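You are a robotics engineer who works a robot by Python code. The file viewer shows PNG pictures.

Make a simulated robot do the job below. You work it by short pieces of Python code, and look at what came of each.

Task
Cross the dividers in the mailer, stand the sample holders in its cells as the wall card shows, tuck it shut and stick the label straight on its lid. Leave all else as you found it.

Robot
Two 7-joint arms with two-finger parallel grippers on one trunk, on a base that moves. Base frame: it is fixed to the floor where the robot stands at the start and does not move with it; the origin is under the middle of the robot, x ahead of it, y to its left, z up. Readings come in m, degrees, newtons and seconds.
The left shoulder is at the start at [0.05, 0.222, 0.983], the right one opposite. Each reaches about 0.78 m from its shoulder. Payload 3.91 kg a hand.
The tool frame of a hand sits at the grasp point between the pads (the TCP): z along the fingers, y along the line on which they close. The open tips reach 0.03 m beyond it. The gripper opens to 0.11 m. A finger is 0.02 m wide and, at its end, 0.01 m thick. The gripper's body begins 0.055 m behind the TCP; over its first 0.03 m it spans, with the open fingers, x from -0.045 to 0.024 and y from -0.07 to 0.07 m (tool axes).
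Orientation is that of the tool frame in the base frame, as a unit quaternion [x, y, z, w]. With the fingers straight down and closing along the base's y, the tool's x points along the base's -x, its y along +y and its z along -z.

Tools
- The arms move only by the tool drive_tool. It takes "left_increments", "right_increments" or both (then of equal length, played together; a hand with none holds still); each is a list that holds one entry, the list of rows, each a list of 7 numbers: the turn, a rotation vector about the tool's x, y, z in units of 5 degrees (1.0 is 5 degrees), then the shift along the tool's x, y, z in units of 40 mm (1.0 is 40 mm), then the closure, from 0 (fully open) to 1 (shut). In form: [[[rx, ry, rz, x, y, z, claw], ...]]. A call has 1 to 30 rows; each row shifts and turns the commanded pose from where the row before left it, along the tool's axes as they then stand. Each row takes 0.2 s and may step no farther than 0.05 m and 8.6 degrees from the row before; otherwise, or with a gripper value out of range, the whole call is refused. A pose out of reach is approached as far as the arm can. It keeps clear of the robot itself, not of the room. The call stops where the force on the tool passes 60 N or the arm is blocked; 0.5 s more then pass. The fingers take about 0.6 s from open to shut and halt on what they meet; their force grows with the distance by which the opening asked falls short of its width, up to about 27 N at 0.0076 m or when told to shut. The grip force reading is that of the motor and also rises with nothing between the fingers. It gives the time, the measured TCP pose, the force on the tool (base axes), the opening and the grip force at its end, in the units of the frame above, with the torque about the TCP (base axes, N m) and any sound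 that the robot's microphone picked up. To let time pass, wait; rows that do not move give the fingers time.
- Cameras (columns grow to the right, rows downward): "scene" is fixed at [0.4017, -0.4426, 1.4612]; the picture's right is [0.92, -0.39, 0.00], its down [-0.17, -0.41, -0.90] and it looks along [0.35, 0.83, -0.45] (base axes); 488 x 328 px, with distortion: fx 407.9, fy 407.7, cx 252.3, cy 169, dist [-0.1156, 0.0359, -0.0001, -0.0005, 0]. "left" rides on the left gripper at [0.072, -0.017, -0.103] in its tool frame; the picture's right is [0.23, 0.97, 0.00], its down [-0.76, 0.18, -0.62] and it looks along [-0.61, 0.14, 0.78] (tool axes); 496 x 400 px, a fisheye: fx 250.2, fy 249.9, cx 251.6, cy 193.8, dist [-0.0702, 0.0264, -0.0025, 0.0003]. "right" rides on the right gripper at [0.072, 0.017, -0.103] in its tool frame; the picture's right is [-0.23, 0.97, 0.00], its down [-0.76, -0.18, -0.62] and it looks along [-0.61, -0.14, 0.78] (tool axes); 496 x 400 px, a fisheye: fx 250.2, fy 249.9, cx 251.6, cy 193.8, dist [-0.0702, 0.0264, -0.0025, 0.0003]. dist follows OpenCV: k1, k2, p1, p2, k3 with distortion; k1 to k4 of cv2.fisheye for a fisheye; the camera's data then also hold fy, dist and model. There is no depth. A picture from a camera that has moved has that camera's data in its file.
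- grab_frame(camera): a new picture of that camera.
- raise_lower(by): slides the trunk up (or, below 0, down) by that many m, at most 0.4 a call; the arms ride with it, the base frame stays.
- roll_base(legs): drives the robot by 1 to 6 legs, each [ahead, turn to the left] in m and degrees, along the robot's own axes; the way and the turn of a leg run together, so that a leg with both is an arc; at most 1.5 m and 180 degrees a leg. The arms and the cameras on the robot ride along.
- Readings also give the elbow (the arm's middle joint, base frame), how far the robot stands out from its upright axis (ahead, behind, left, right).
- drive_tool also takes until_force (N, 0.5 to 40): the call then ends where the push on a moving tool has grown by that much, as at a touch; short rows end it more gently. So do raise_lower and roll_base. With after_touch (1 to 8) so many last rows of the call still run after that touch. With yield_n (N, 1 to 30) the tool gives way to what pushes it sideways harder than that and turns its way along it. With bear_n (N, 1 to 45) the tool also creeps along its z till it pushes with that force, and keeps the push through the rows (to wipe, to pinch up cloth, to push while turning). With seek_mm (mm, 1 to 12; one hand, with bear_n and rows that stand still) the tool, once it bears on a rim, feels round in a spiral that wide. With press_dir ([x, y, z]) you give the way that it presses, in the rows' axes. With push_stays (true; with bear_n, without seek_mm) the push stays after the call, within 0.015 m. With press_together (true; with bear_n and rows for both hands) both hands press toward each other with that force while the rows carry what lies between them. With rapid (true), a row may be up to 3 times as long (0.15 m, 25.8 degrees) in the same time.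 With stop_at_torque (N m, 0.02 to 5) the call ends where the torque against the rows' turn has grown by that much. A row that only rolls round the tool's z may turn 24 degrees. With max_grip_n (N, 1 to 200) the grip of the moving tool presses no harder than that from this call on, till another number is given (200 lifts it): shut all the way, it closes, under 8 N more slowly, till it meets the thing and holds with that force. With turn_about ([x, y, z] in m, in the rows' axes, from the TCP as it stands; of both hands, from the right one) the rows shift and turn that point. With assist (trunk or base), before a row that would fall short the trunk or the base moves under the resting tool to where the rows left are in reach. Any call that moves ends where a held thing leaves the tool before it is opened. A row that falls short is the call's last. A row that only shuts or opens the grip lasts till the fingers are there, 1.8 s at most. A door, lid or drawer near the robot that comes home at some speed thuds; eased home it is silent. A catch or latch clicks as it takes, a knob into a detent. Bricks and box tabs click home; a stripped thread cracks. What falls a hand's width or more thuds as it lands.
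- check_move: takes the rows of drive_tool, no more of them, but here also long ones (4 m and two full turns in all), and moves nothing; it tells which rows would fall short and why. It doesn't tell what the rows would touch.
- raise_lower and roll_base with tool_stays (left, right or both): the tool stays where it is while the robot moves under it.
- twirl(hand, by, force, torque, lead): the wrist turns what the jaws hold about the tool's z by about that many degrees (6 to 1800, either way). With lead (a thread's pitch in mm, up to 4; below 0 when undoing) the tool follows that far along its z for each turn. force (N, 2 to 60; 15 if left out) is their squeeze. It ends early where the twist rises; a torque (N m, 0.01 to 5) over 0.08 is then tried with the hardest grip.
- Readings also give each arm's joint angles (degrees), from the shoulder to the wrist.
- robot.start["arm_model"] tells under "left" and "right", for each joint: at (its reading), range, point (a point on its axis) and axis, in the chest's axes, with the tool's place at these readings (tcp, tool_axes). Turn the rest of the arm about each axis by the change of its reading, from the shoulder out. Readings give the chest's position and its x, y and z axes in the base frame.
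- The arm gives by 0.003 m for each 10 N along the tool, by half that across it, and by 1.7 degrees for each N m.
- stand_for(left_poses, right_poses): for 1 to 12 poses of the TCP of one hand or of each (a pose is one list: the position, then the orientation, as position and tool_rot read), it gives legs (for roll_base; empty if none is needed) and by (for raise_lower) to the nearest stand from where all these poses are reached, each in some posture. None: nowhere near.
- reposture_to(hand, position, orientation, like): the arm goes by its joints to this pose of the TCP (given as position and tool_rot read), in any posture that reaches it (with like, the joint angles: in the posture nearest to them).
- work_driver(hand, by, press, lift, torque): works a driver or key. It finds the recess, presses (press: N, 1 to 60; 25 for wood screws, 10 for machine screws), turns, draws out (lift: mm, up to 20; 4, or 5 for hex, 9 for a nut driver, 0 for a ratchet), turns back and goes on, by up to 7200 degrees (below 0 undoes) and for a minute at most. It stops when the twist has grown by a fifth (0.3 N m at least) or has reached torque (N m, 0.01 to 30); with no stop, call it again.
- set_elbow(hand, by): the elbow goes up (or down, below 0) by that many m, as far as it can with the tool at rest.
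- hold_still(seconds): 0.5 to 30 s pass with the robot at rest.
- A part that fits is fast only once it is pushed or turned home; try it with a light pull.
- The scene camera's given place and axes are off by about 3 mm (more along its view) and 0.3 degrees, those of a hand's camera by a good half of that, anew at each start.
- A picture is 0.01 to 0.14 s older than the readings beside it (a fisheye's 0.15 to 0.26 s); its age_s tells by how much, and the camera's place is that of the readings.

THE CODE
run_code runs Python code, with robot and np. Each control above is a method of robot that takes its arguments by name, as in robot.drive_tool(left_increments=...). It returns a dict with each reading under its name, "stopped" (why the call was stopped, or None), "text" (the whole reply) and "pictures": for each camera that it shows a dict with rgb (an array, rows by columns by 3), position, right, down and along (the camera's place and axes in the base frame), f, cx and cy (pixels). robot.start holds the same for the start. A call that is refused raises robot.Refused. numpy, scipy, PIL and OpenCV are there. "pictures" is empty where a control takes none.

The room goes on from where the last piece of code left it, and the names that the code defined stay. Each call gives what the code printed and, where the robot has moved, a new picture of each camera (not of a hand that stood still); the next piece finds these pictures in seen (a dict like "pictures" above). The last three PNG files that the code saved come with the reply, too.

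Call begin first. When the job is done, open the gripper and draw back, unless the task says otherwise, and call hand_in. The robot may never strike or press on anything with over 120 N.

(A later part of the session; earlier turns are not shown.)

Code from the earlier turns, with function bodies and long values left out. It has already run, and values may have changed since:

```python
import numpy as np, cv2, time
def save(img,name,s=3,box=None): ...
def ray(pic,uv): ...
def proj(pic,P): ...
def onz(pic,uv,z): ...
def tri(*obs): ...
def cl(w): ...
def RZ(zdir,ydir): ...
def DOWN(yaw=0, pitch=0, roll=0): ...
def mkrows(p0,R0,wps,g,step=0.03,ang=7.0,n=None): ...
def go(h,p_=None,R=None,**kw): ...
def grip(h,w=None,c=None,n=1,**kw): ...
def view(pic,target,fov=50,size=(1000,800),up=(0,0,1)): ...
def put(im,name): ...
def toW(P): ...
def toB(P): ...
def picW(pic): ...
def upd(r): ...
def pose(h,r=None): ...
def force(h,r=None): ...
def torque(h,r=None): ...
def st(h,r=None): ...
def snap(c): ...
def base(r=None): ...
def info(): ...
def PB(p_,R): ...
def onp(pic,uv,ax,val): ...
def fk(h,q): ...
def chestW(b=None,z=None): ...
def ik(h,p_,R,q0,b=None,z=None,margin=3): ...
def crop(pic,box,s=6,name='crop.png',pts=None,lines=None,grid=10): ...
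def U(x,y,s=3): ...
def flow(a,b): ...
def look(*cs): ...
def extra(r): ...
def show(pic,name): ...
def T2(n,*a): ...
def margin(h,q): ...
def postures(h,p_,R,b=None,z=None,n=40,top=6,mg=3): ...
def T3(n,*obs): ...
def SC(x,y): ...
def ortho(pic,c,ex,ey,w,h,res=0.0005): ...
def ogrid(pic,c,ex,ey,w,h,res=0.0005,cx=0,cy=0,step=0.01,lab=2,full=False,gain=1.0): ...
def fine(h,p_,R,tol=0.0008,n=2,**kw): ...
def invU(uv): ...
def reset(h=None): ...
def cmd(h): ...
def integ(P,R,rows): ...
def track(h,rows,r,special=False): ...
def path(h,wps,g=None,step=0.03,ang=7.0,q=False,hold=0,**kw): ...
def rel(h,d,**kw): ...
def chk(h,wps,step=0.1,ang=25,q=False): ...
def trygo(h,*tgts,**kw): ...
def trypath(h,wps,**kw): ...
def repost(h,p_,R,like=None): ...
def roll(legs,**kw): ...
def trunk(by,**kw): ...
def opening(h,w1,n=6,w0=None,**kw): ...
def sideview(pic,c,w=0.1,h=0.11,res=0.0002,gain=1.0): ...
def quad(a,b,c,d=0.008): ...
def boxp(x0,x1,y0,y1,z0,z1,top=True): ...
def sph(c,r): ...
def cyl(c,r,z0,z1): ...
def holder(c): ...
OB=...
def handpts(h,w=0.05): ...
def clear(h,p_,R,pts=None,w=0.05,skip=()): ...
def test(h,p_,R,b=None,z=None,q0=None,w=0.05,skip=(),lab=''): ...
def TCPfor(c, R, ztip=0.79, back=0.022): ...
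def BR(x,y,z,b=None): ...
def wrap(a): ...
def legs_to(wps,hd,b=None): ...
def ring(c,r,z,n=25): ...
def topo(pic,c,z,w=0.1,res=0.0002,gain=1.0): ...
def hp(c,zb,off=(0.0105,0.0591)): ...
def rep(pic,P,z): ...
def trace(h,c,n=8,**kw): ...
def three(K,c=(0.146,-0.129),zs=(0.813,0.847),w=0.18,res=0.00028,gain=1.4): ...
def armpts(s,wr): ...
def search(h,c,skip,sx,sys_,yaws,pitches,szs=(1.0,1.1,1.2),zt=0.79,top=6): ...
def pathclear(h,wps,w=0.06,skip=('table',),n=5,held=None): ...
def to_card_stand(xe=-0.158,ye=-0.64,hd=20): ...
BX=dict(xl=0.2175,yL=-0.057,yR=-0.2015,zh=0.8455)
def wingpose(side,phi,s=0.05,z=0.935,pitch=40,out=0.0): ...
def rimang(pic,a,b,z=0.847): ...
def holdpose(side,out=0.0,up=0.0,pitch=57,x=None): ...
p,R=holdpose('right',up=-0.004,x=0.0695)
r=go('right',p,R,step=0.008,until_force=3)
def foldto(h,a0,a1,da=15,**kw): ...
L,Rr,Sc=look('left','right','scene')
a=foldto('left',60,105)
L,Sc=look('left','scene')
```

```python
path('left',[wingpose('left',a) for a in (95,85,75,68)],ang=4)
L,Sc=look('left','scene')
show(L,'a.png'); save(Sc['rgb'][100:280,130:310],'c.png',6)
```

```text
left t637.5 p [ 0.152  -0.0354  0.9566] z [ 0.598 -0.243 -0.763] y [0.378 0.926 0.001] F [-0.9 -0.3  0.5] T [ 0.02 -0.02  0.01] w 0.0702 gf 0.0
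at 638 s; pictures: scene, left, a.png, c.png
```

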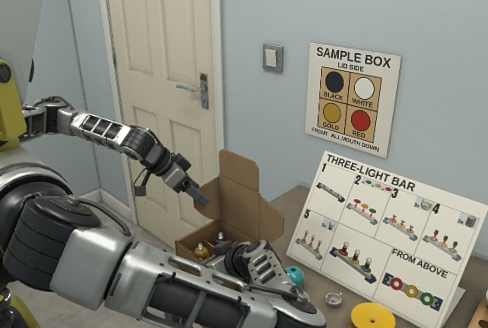

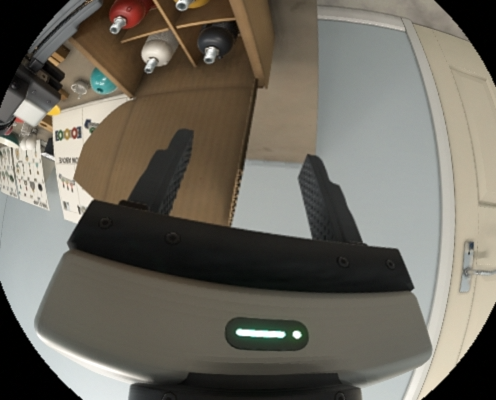

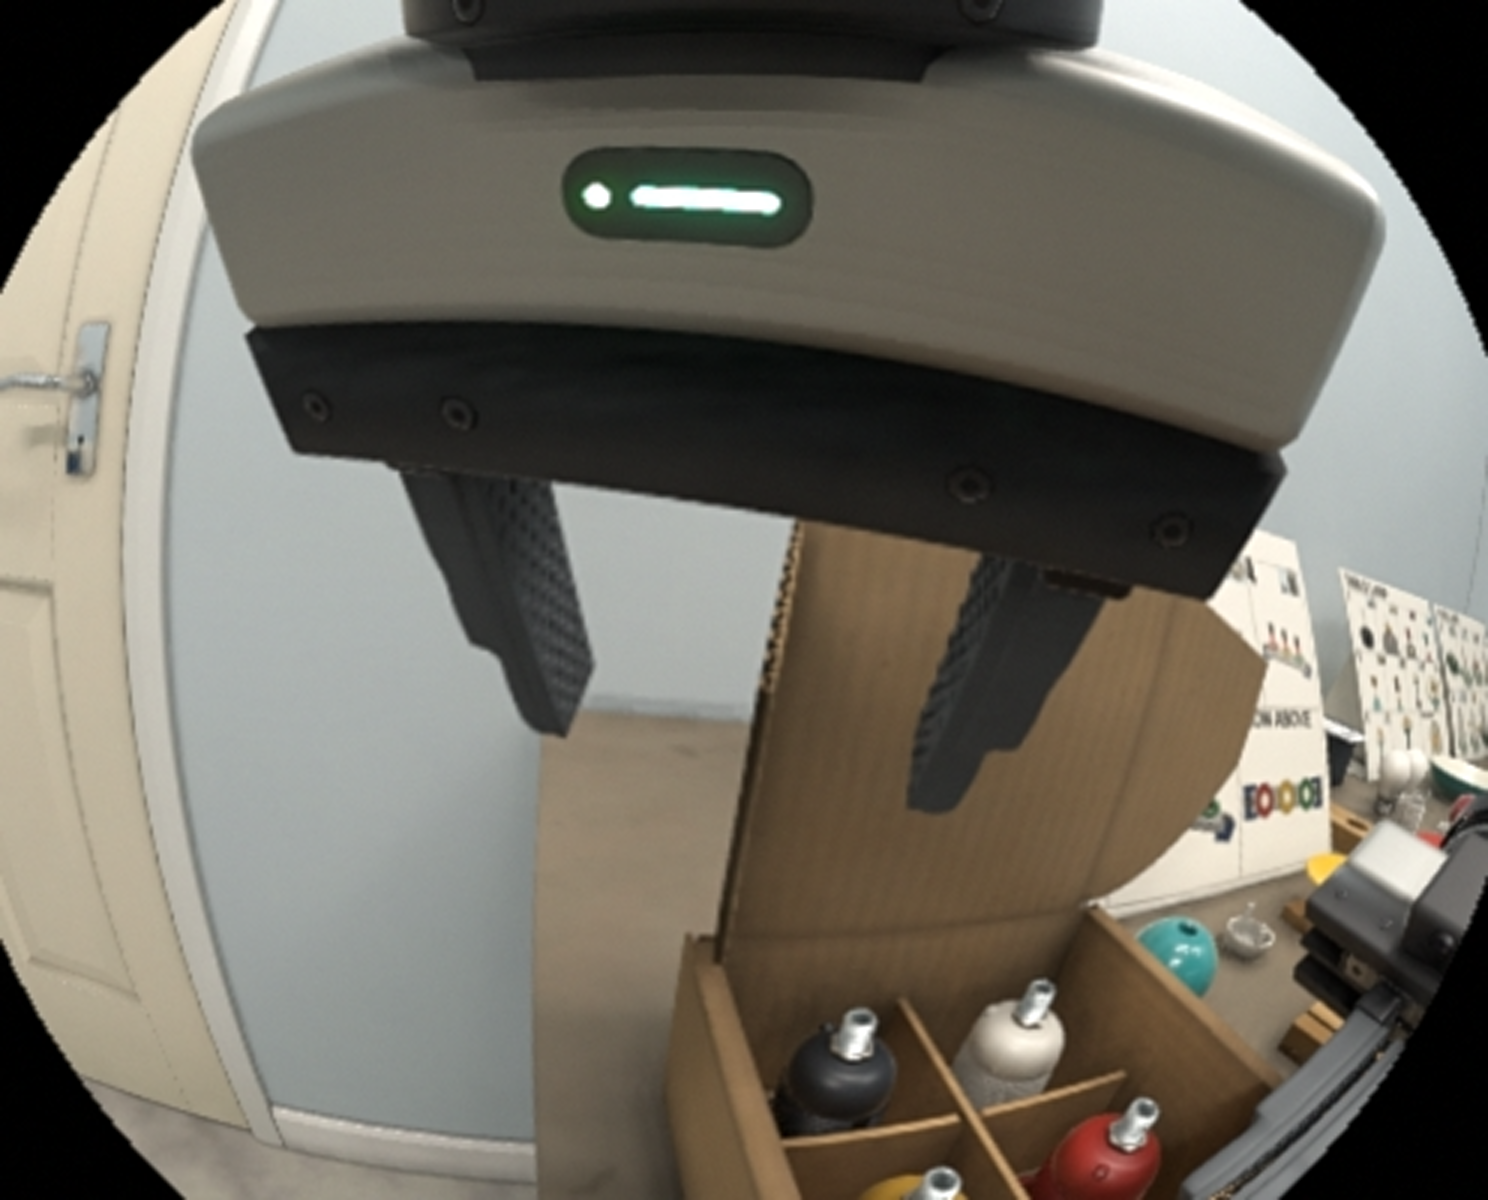

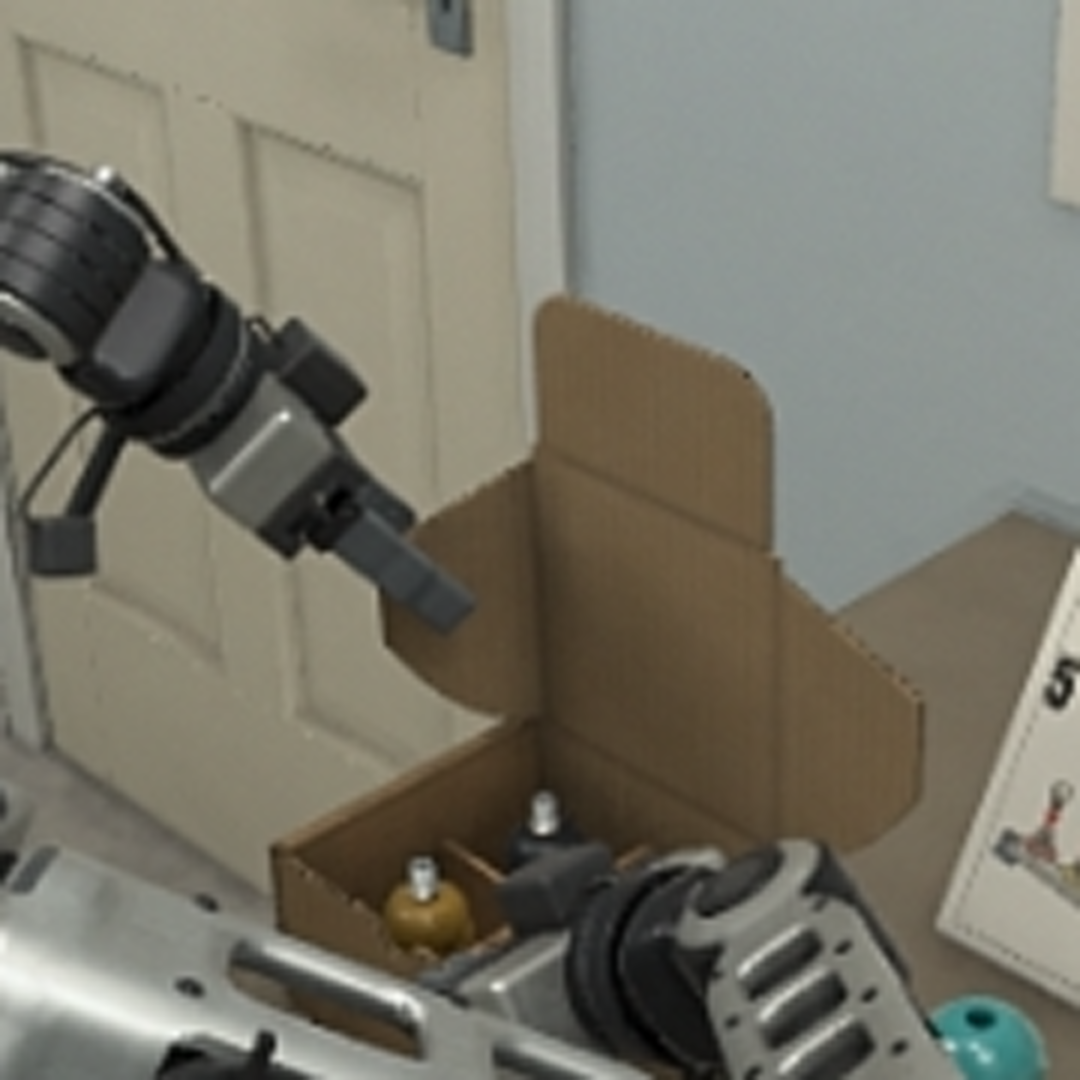

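```python
def wingang(pic,px,side,z=0.953):
    P=onz(pic,U(*px),z); sg=1 if side=='left' else -1
    d=P[:2]-np.array([BX['xl'],BX['yL'] if sg>0 else BX['yR']]); a=np.degrees(np.arctan2(-d[0],sg*d[1])); print('corner',np.round(P,4),'r %.4f ang %.1f'%(np.linalg.norm(d),a)); return a
wingang(L,(766,690),'left')
go('left',*wingpose('left',72.5),ang=3)
grip('left',w=0.010,max_grip_n=12,n=3)
grip('left',c=1.0,max_grip_n=5)
upd(robot.hold_still(seconds=0.6)); st('left')
a=foldto('left',72.5,120,da=16)
if a==120:
    upd(robot.hold_still(seconds=1.0))
    Sc=look('scene')
    path('left',[wingpose('left',a) for a in (112,104,96,88)],ang=4)
    opening('left',0.05,n=4,max_grip_n=12)
L,Sc2=look('left','scene')
show(L,'a.png'); save(np.hstack([Sc['rgb'][100:280,130:310],Sc2['rgb'][100:280,130:310]]),'c.png',4)
```

```text
corner [ 0.1479 -0.0397  0.953 ] r 0.0702 ang 72.8
left t638.7 p [ 0.1494 -0.0408  0.9575] z [ 0.618 -0.192 -0.762] y [0.299 0.954 0.002] F [ 0.1 -0.   1.3] T [-0.01  0.02  0.01] w 0.0702 gf 0.0 
left t642.3 p [ 0.1494 -0.0407  0.9576] z [ 0.618 -0.192 -0.762] y [0.299 0.954 0.002] F [ 0.5  0.8 -0.1] T [ 0.    0.01 -0.02] w 0.0101 gf 0.2 
left t642.9 p [ 0.1493 -0.0408  0.9576] z [ 0.618 -0.192 -0.762] y [0.299 0.954 0.002] F [-0.   0.2  0.7] T [-0.05  0.01 -0.01] w 0.0024 gf 25.7 
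left t643.5 p [ 0.1493 -0.0408  0.9576] z [ 0.618 -0.192 -0.762] y [0.299 0.954 0.002] F [-0.8 -0.4  1.4] T [ 0.05 -0.01 -0.04] w 0.0026 gf 6.2 
88 left t644.8 p [ 0.1467 -0.0575  0.9573] z [ 0.642 -0.016 -0.767] y [0.026 1.    0.   ] F [0.3 0.3 0. ] T [-0.03 -0.02 -0.03] w 0.0027 gf 6.7 
       other F [-0.1  0.9  0.4]
104 left t646.1 p [ 0.1481 -0.0777  0.9576] z [ 0.622  0.156 -0.767] y [-0.246  0.969 -0.002] F [1.4 0.8 0.6] T [ 0.03 -0.07 -0.04] w 0.0026 gf 7.1 
       other F [ 0.3 -0.6 -0.3]
120 left t647.4 p [ 0.1539 -0.0945  0.9573] z [ 0.562  0.32  -0.763] y [-0.497  0.868 -0.002] F [0.1 0.3 2.2] T [ 0.07 -0.1  -0.08] w 0.0026 gf 6.9 
       other F [ 0.3  0.2 -0.3]
left t650.9 p [ 0.1442 -0.0585  0.9571] z [ 0.639 -0.022 -0.769] y [0.035 0.999 0.   ] F [ 0.1 -0.6  0. ] T [-0.04 -0.01 -0.01] w 0.0026 gf 7.1 
left t652.7 p [ 0.1441 -0.0584  0.9571] z [ 0.639 -0.022 -0.769] y [0.035 0.999 0.   ] F [ 1.2 -1.   0. ] T [ 0.01  0.01 -0.01] w 0.0497 gf 0.1
at 653 s; pictures: scene, left, a.png, c.png
```

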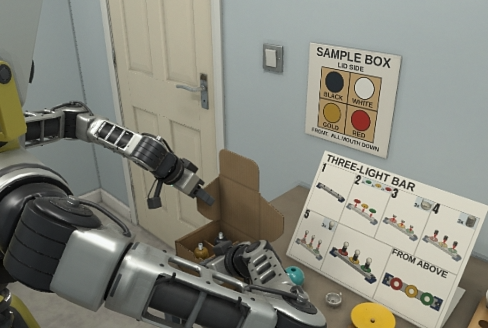

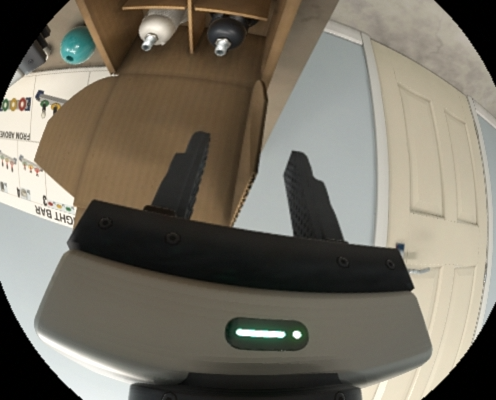

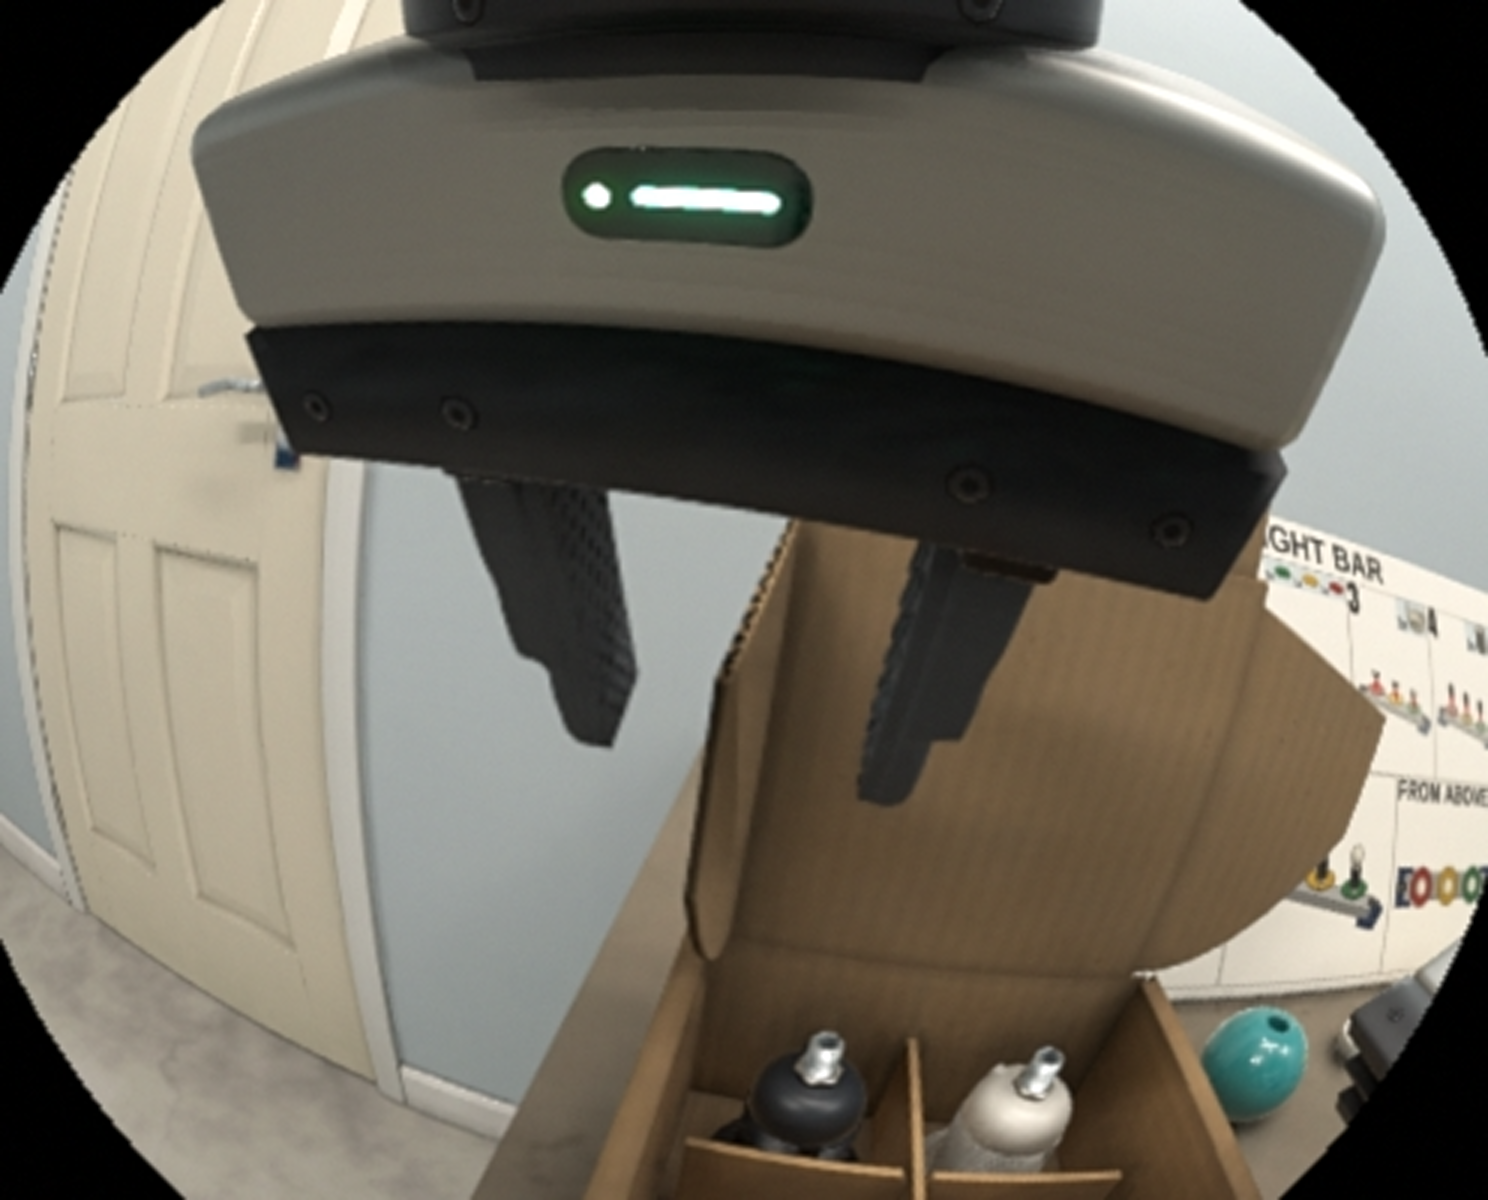

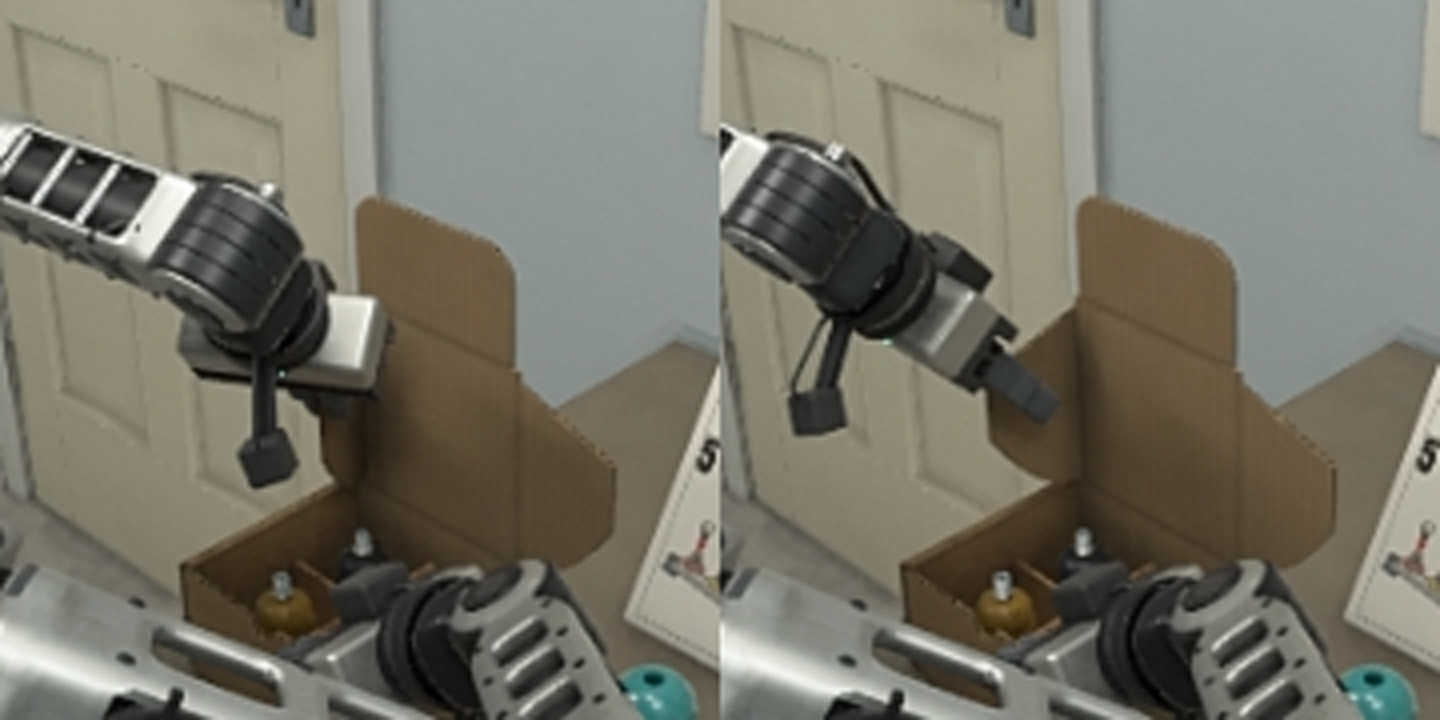

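```python
wingang(L,(722,678),'left')
Lw=L
go('left',*wingpose('left',88,out=0.06),step=0.02)
L1=look('left')
opening('right',0.022,n=3)
go('right',*holdpose('right',up=0.035,x=0.0695),step=0.012)
L,Rr=look('left','right')
show(L,'a.png'); show(Rr,'b.png'); put(three(L,c=(0.143,-0.133),zs=(0.813,0.8445),w=0.2,res=0.0003),'c.png')
```

```text
corner [ 0.1458 -0.0585  0.953 ] r 0.0692 ang 88.3
left t654.2 p [ 0.1055 -0.0573  1.0037] z [ 0.639 -0.025 -0.769] y [ 0.038  0.999 -0.001] F [-0.2 -0.7 -0.3] T [-0.02 -0.01  0.01] w 0.0497 gf 0.1 
right t655.6 p [ 0.0693 -0.1852  0.8488] z [ 0.002  0.84  -0.543] y [-1.     0.002 -0.   ] F [ 0.3 -0.   0.3] T [-0.01 -0.02  0.02] w 0.0215 gf 0.0 
right t656.8 p [ 0.068  -0.1852  0.887 ] z [ 0.005  0.839 -0.544] y [-1.     0.005 -0.002] F [-0.9  0.5 -0.4] T [ 0.   -0.04  0.  ] w 0.0215 gf 0.0
at 657 s; pictures: scene, right, left, a.png, b.png, c.png
```

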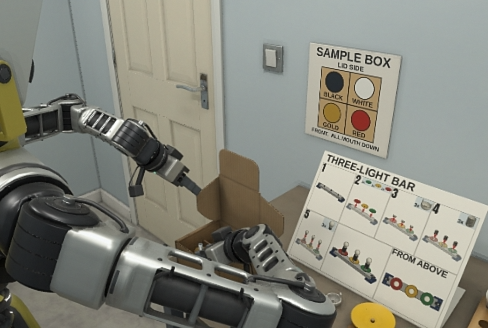

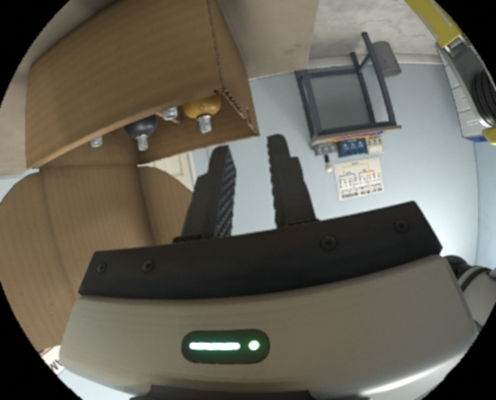

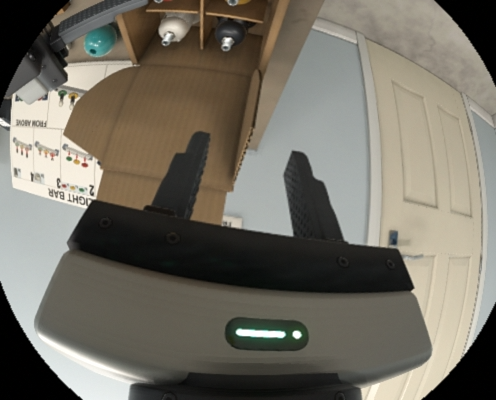

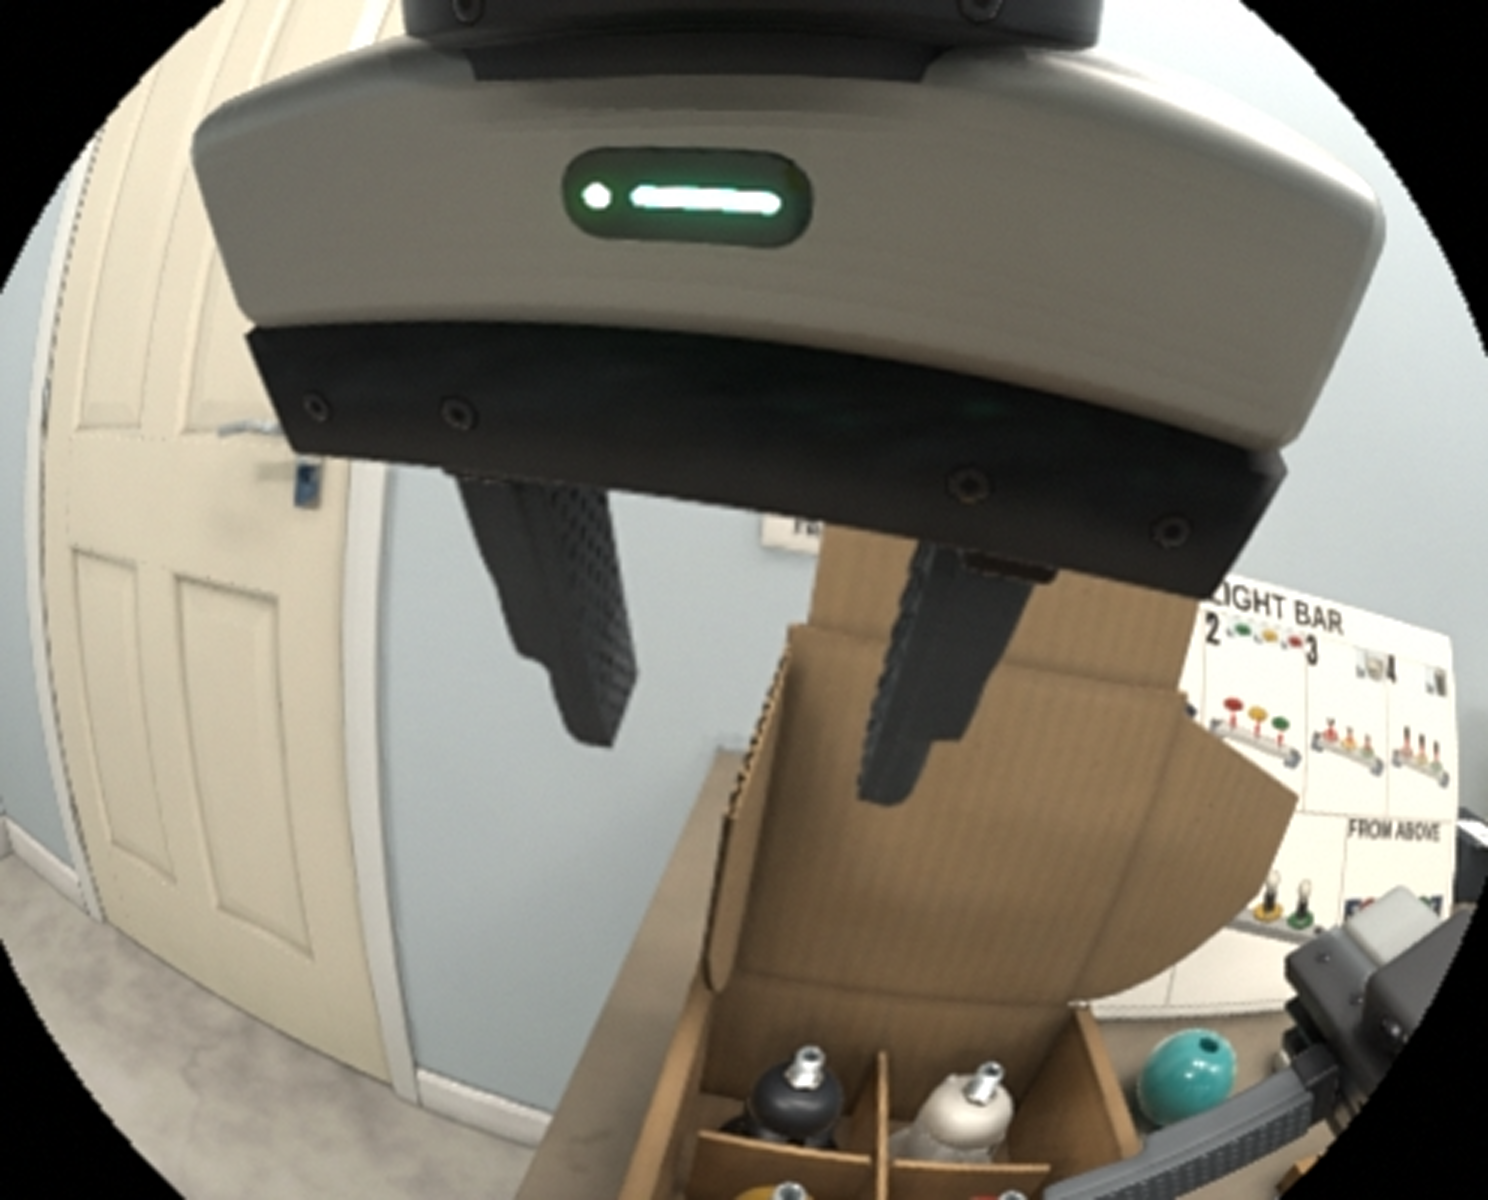

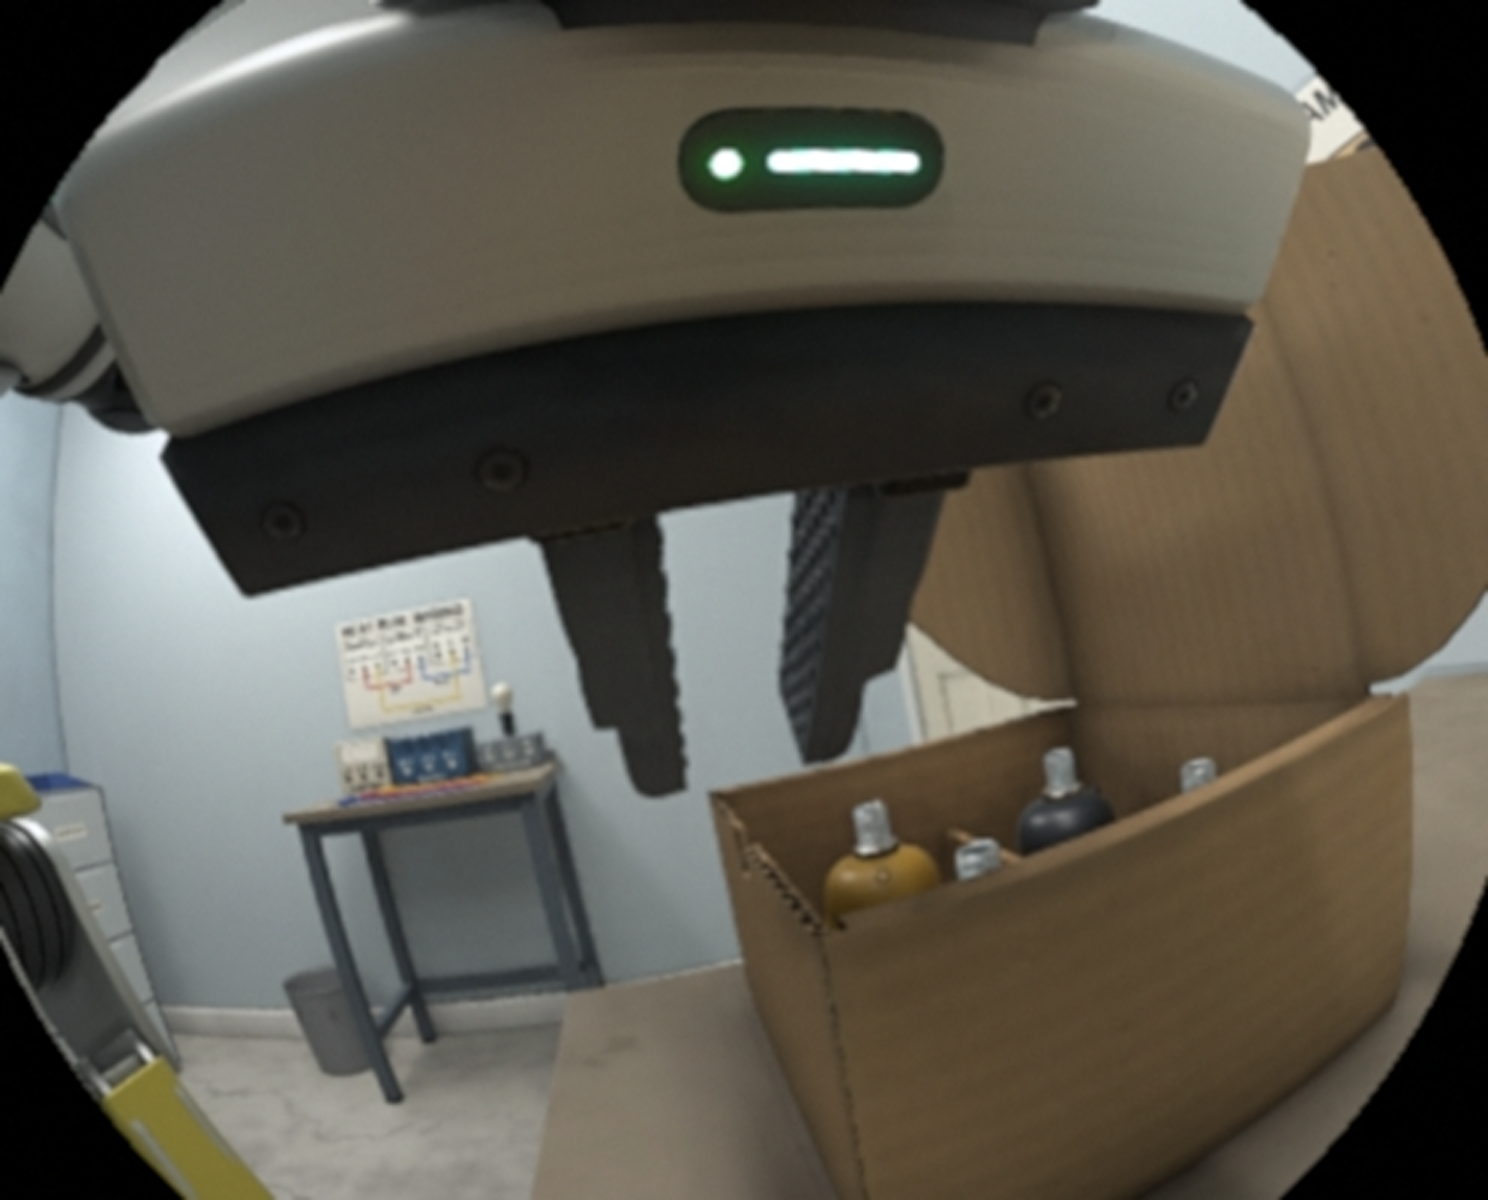

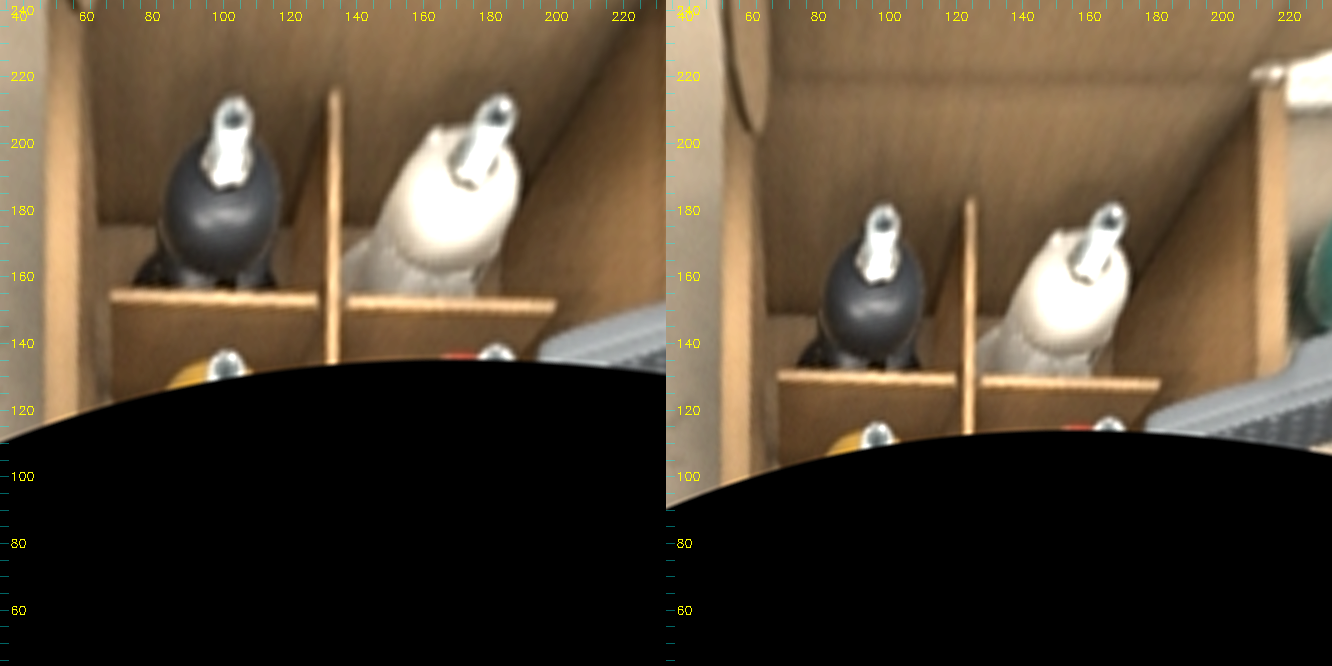

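```python
BX.update(yR=-0.2070,yc=-0.1338,xl=0.216)
print({k:OB[k] for k in ('box','lid')})
wr=[holdpose('right',out=0.06,up=0.10),((0.14,-0.33,1.02),DOWN(90,42)),wingpose('right',0,out=0.035)]
print(wr[-1][0]); chk('right',wr+[wingpose('right',a) for a in (0,20,40,60,80,100,120,130)])
pathclear('right',wr,0.03,())
wl=[((0.05,-0.03,1.0),DOWN(-45,45)),holdpose('left',out=0.03,up=0.06),holdpose('left',up=0.035)]
chk('left',wl+[holdpose('left',up=-0.004)]); pathclear('left',wl,0.03,())
```

```text
{'box': array([[ 0.073 , -0.209 ,  0.76  ],
       [ 0.081 , -0.209 ,  0.76  ],
       [ 0.089 , -0.209 ,  0.76  ],
       ...,
       [ 0.2155, -0.0689,  0.847 ],
       [ 0.2155, -0.0607,  0.847 ],
       [ 0.2155, -0.0525,  0.847 ]], shape=(1324, 3)), 'lid': array([[ 0.216 , -0.053 ,  0.847 ],
       [ 0.216 , -0.0612,  0.847 ],
       [ 0.216 , -0.0693,  0.847 ],
       ...,
       [ 0.216 , -0.254 ,  0.975 ],
       [ 0.216 , -0.262 ,  0.975 ],
       [ 0.216 , -0.27  ,  0.975 ]], shape=(1031, 3))}
[ 0.216  -0.2988  0.9848]
right hand would fall short: row 12, 13 (row 12: the arm would meet the other arm; short by 0.014 m and 12.0 degrees; the last pose is in reach with the trunk moved by -0.1 m; with assist the robot looks for a place from which the rows are in reach)
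  seg [ 0.07  -0.236  0.986] min (37, 'box') err 0.0 q [ 70.  60. -83. 109. 127. -47. -65.]
  seg [ 0.14 -0.33  1.02] min (67, 'lid') err 0.0 q [ 82.  58. -83.  90. 123. -70. -66.]
  seg [ 0.216 -0.299  0.985] min (8, 'lid') err 0.0 q [ 81.  40. -84.  66. 122. -72. -72.]
every row is in reach
  seg [ 0.05 -0.03  1.  ] min (90, 'lid') err 0.0 q [ 80.  60. -91. 138.  49. -52.  46.]
  seg [ 0.07  -0.056  0.929] min (58, 'box') err 0.0 q [ 69.  53. -92. 106. 125. -36. -66.]
  seg [ 0.07  -0.082  0.888] min (19, 'box') err 0.0 q [ 65.  47. -93. 101. 123. -32. -69.]
at 657 s; pictures: scene
```

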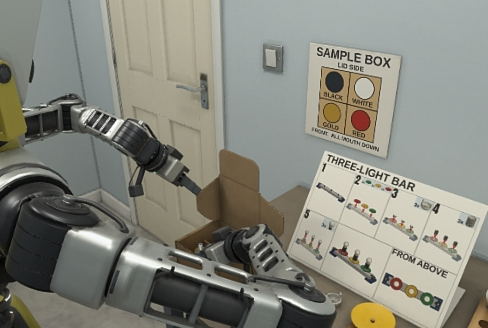

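```python
trypath('right',wr[:2]+[wingpose('right',0,out=0.055)],g=cl(0.034),max_grip_n=15,step=0.025)
trypath('left',wl,g=cl(0.024),max_grip_n=20,step=0.025)
L,Rr=look('left','right')
show(L,'a.png'); show(Rr,'b.png')
chk('right',[wingpose('right',a) for a in (0,20,40,60,80,100,120,130)])
```

```text
right t660.5 p [ 0.2161 -0.3103  0.9986] z [ 0.002  0.644 -0.765] y [-1.    -0.003 -0.005] F [ 0.3 -0.6 -0.4] T [ 0.02 -0.03 -0.02] w 0.0339 gf 0.1 
left t664.1 p [ 0.0698 -0.0821  0.8881] z [ 0.003 -0.84  -0.542] y [ 1.     0.003 -0.   ] F [0.6 0.4 0.2] T [-0.02 -0.    0.01] w 0.0235 gf 0.0 
every row is in reach
at 665 s; pictures: scene, right, left, a.png, b.png
```

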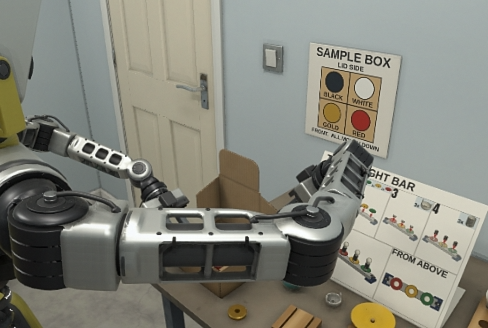

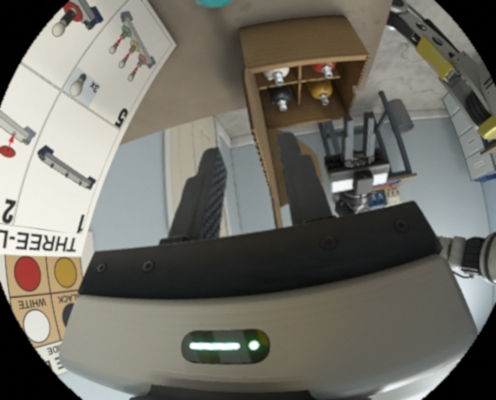

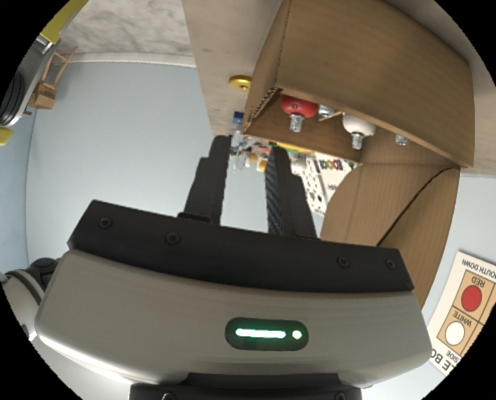

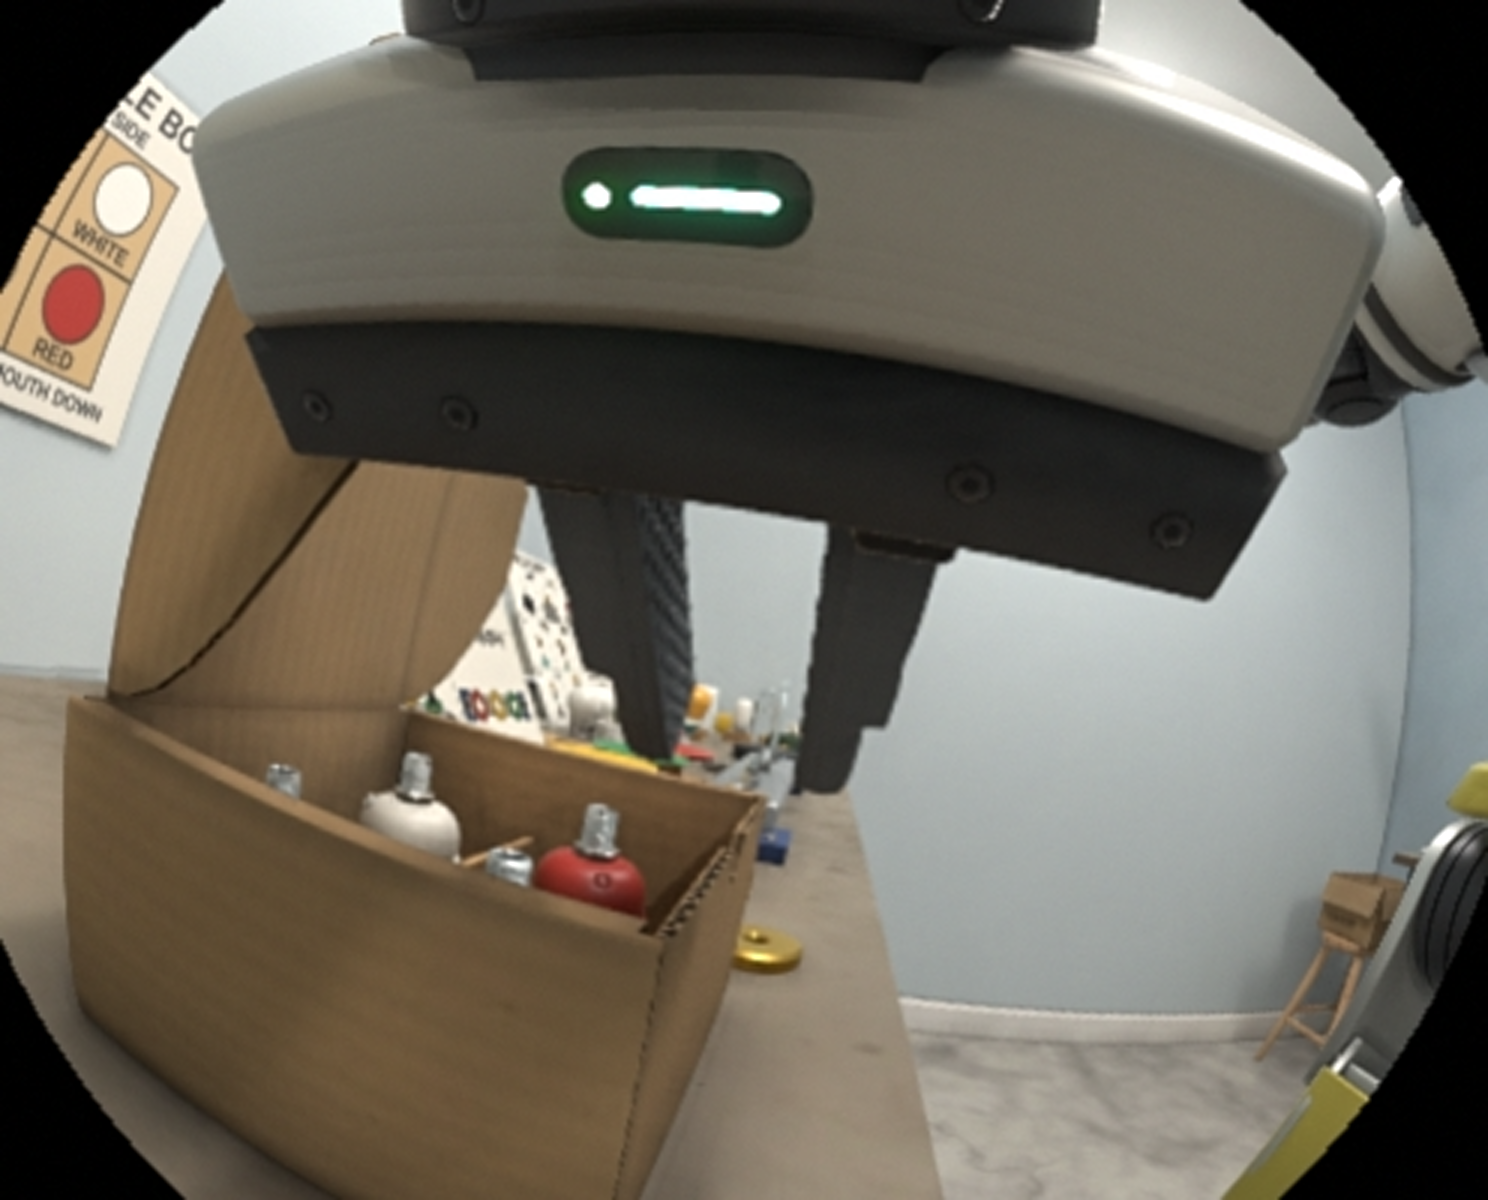

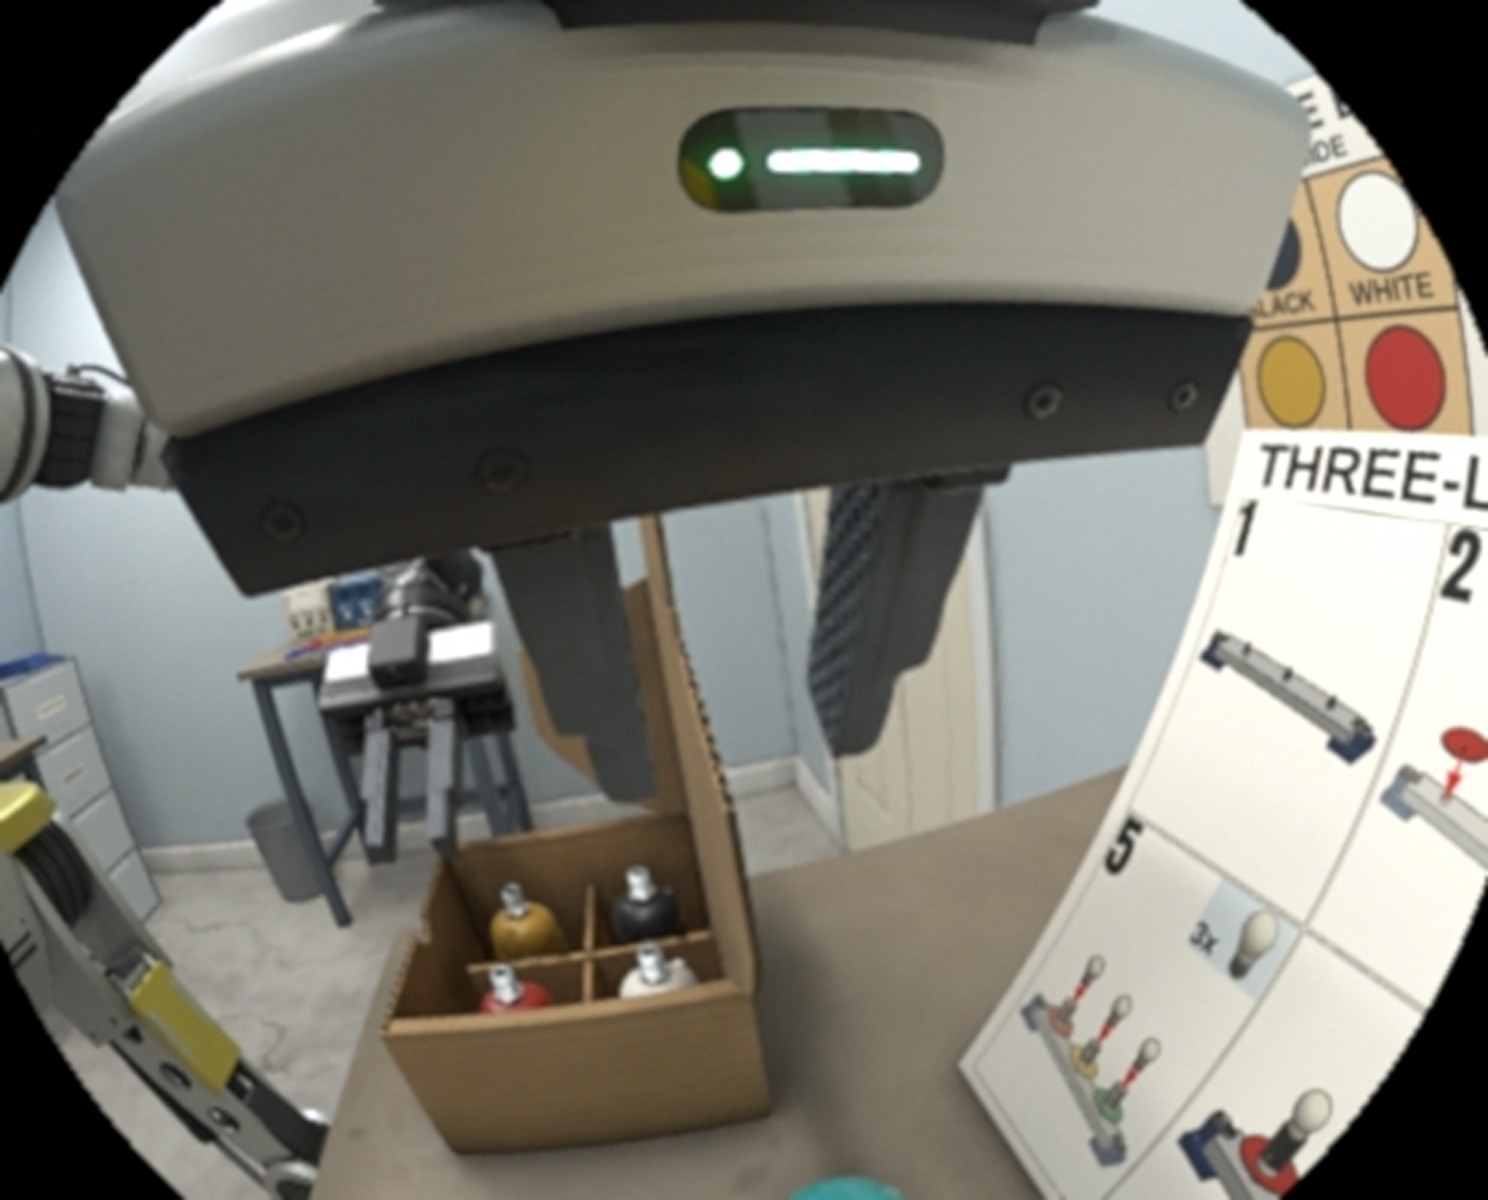

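```python
FR=T2('FR',Rr,(385,1034),L,(766,796))
T2('FL',Rr,(441,852),L,(657,942))
T2('BR',Rr,(752,996),L,(398,712))
print('wing corner',onz(Rr,U(730,808),0.953), 'edge',onz(Rr,U(745,880),0.91))
p,R=holdpose('left',up=-0.004,x=0.0712)
r=go('left',p,R,step=0.008,until_force=3); print(r['stopped'])
grip('left',w=0.012)
L=look('left'); show(L,'a.png')
```

```text
FR [ 0.0702 -0.2194  0.8451] [2.6, 2.6]
FL [ 0.0701 -0.0592  0.8436] [0.3, 0.3]
BR [ 0.2192 -0.2199  0.8423] [1.7, 1.7]
wing corner [ 0.2153 -0.28    0.953 ] edge [ 0.2199 -0.2444  0.91  ]
left t666.5 p [ 0.0715 -0.0814  0.8489] z [ 0.    -0.84  -0.543] y [ 1.     0.002 -0.002] F [-0.2 -0.9 -0.6] T [-0.01 -0.01 -0.03] w 0.0235 gf 0.1 
None
left t667.1 p [ 0.0719 -0.0812  0.8491] z [ 0.002 -0.839 -0.543] y [ 1.     0.003 -0.001] F [-0.4 -0.6 -0.1] T [-0.02  0.02  0.03] w 0.0117 gf 0.1
at 668 s; pictures: scene, left, a.png
```

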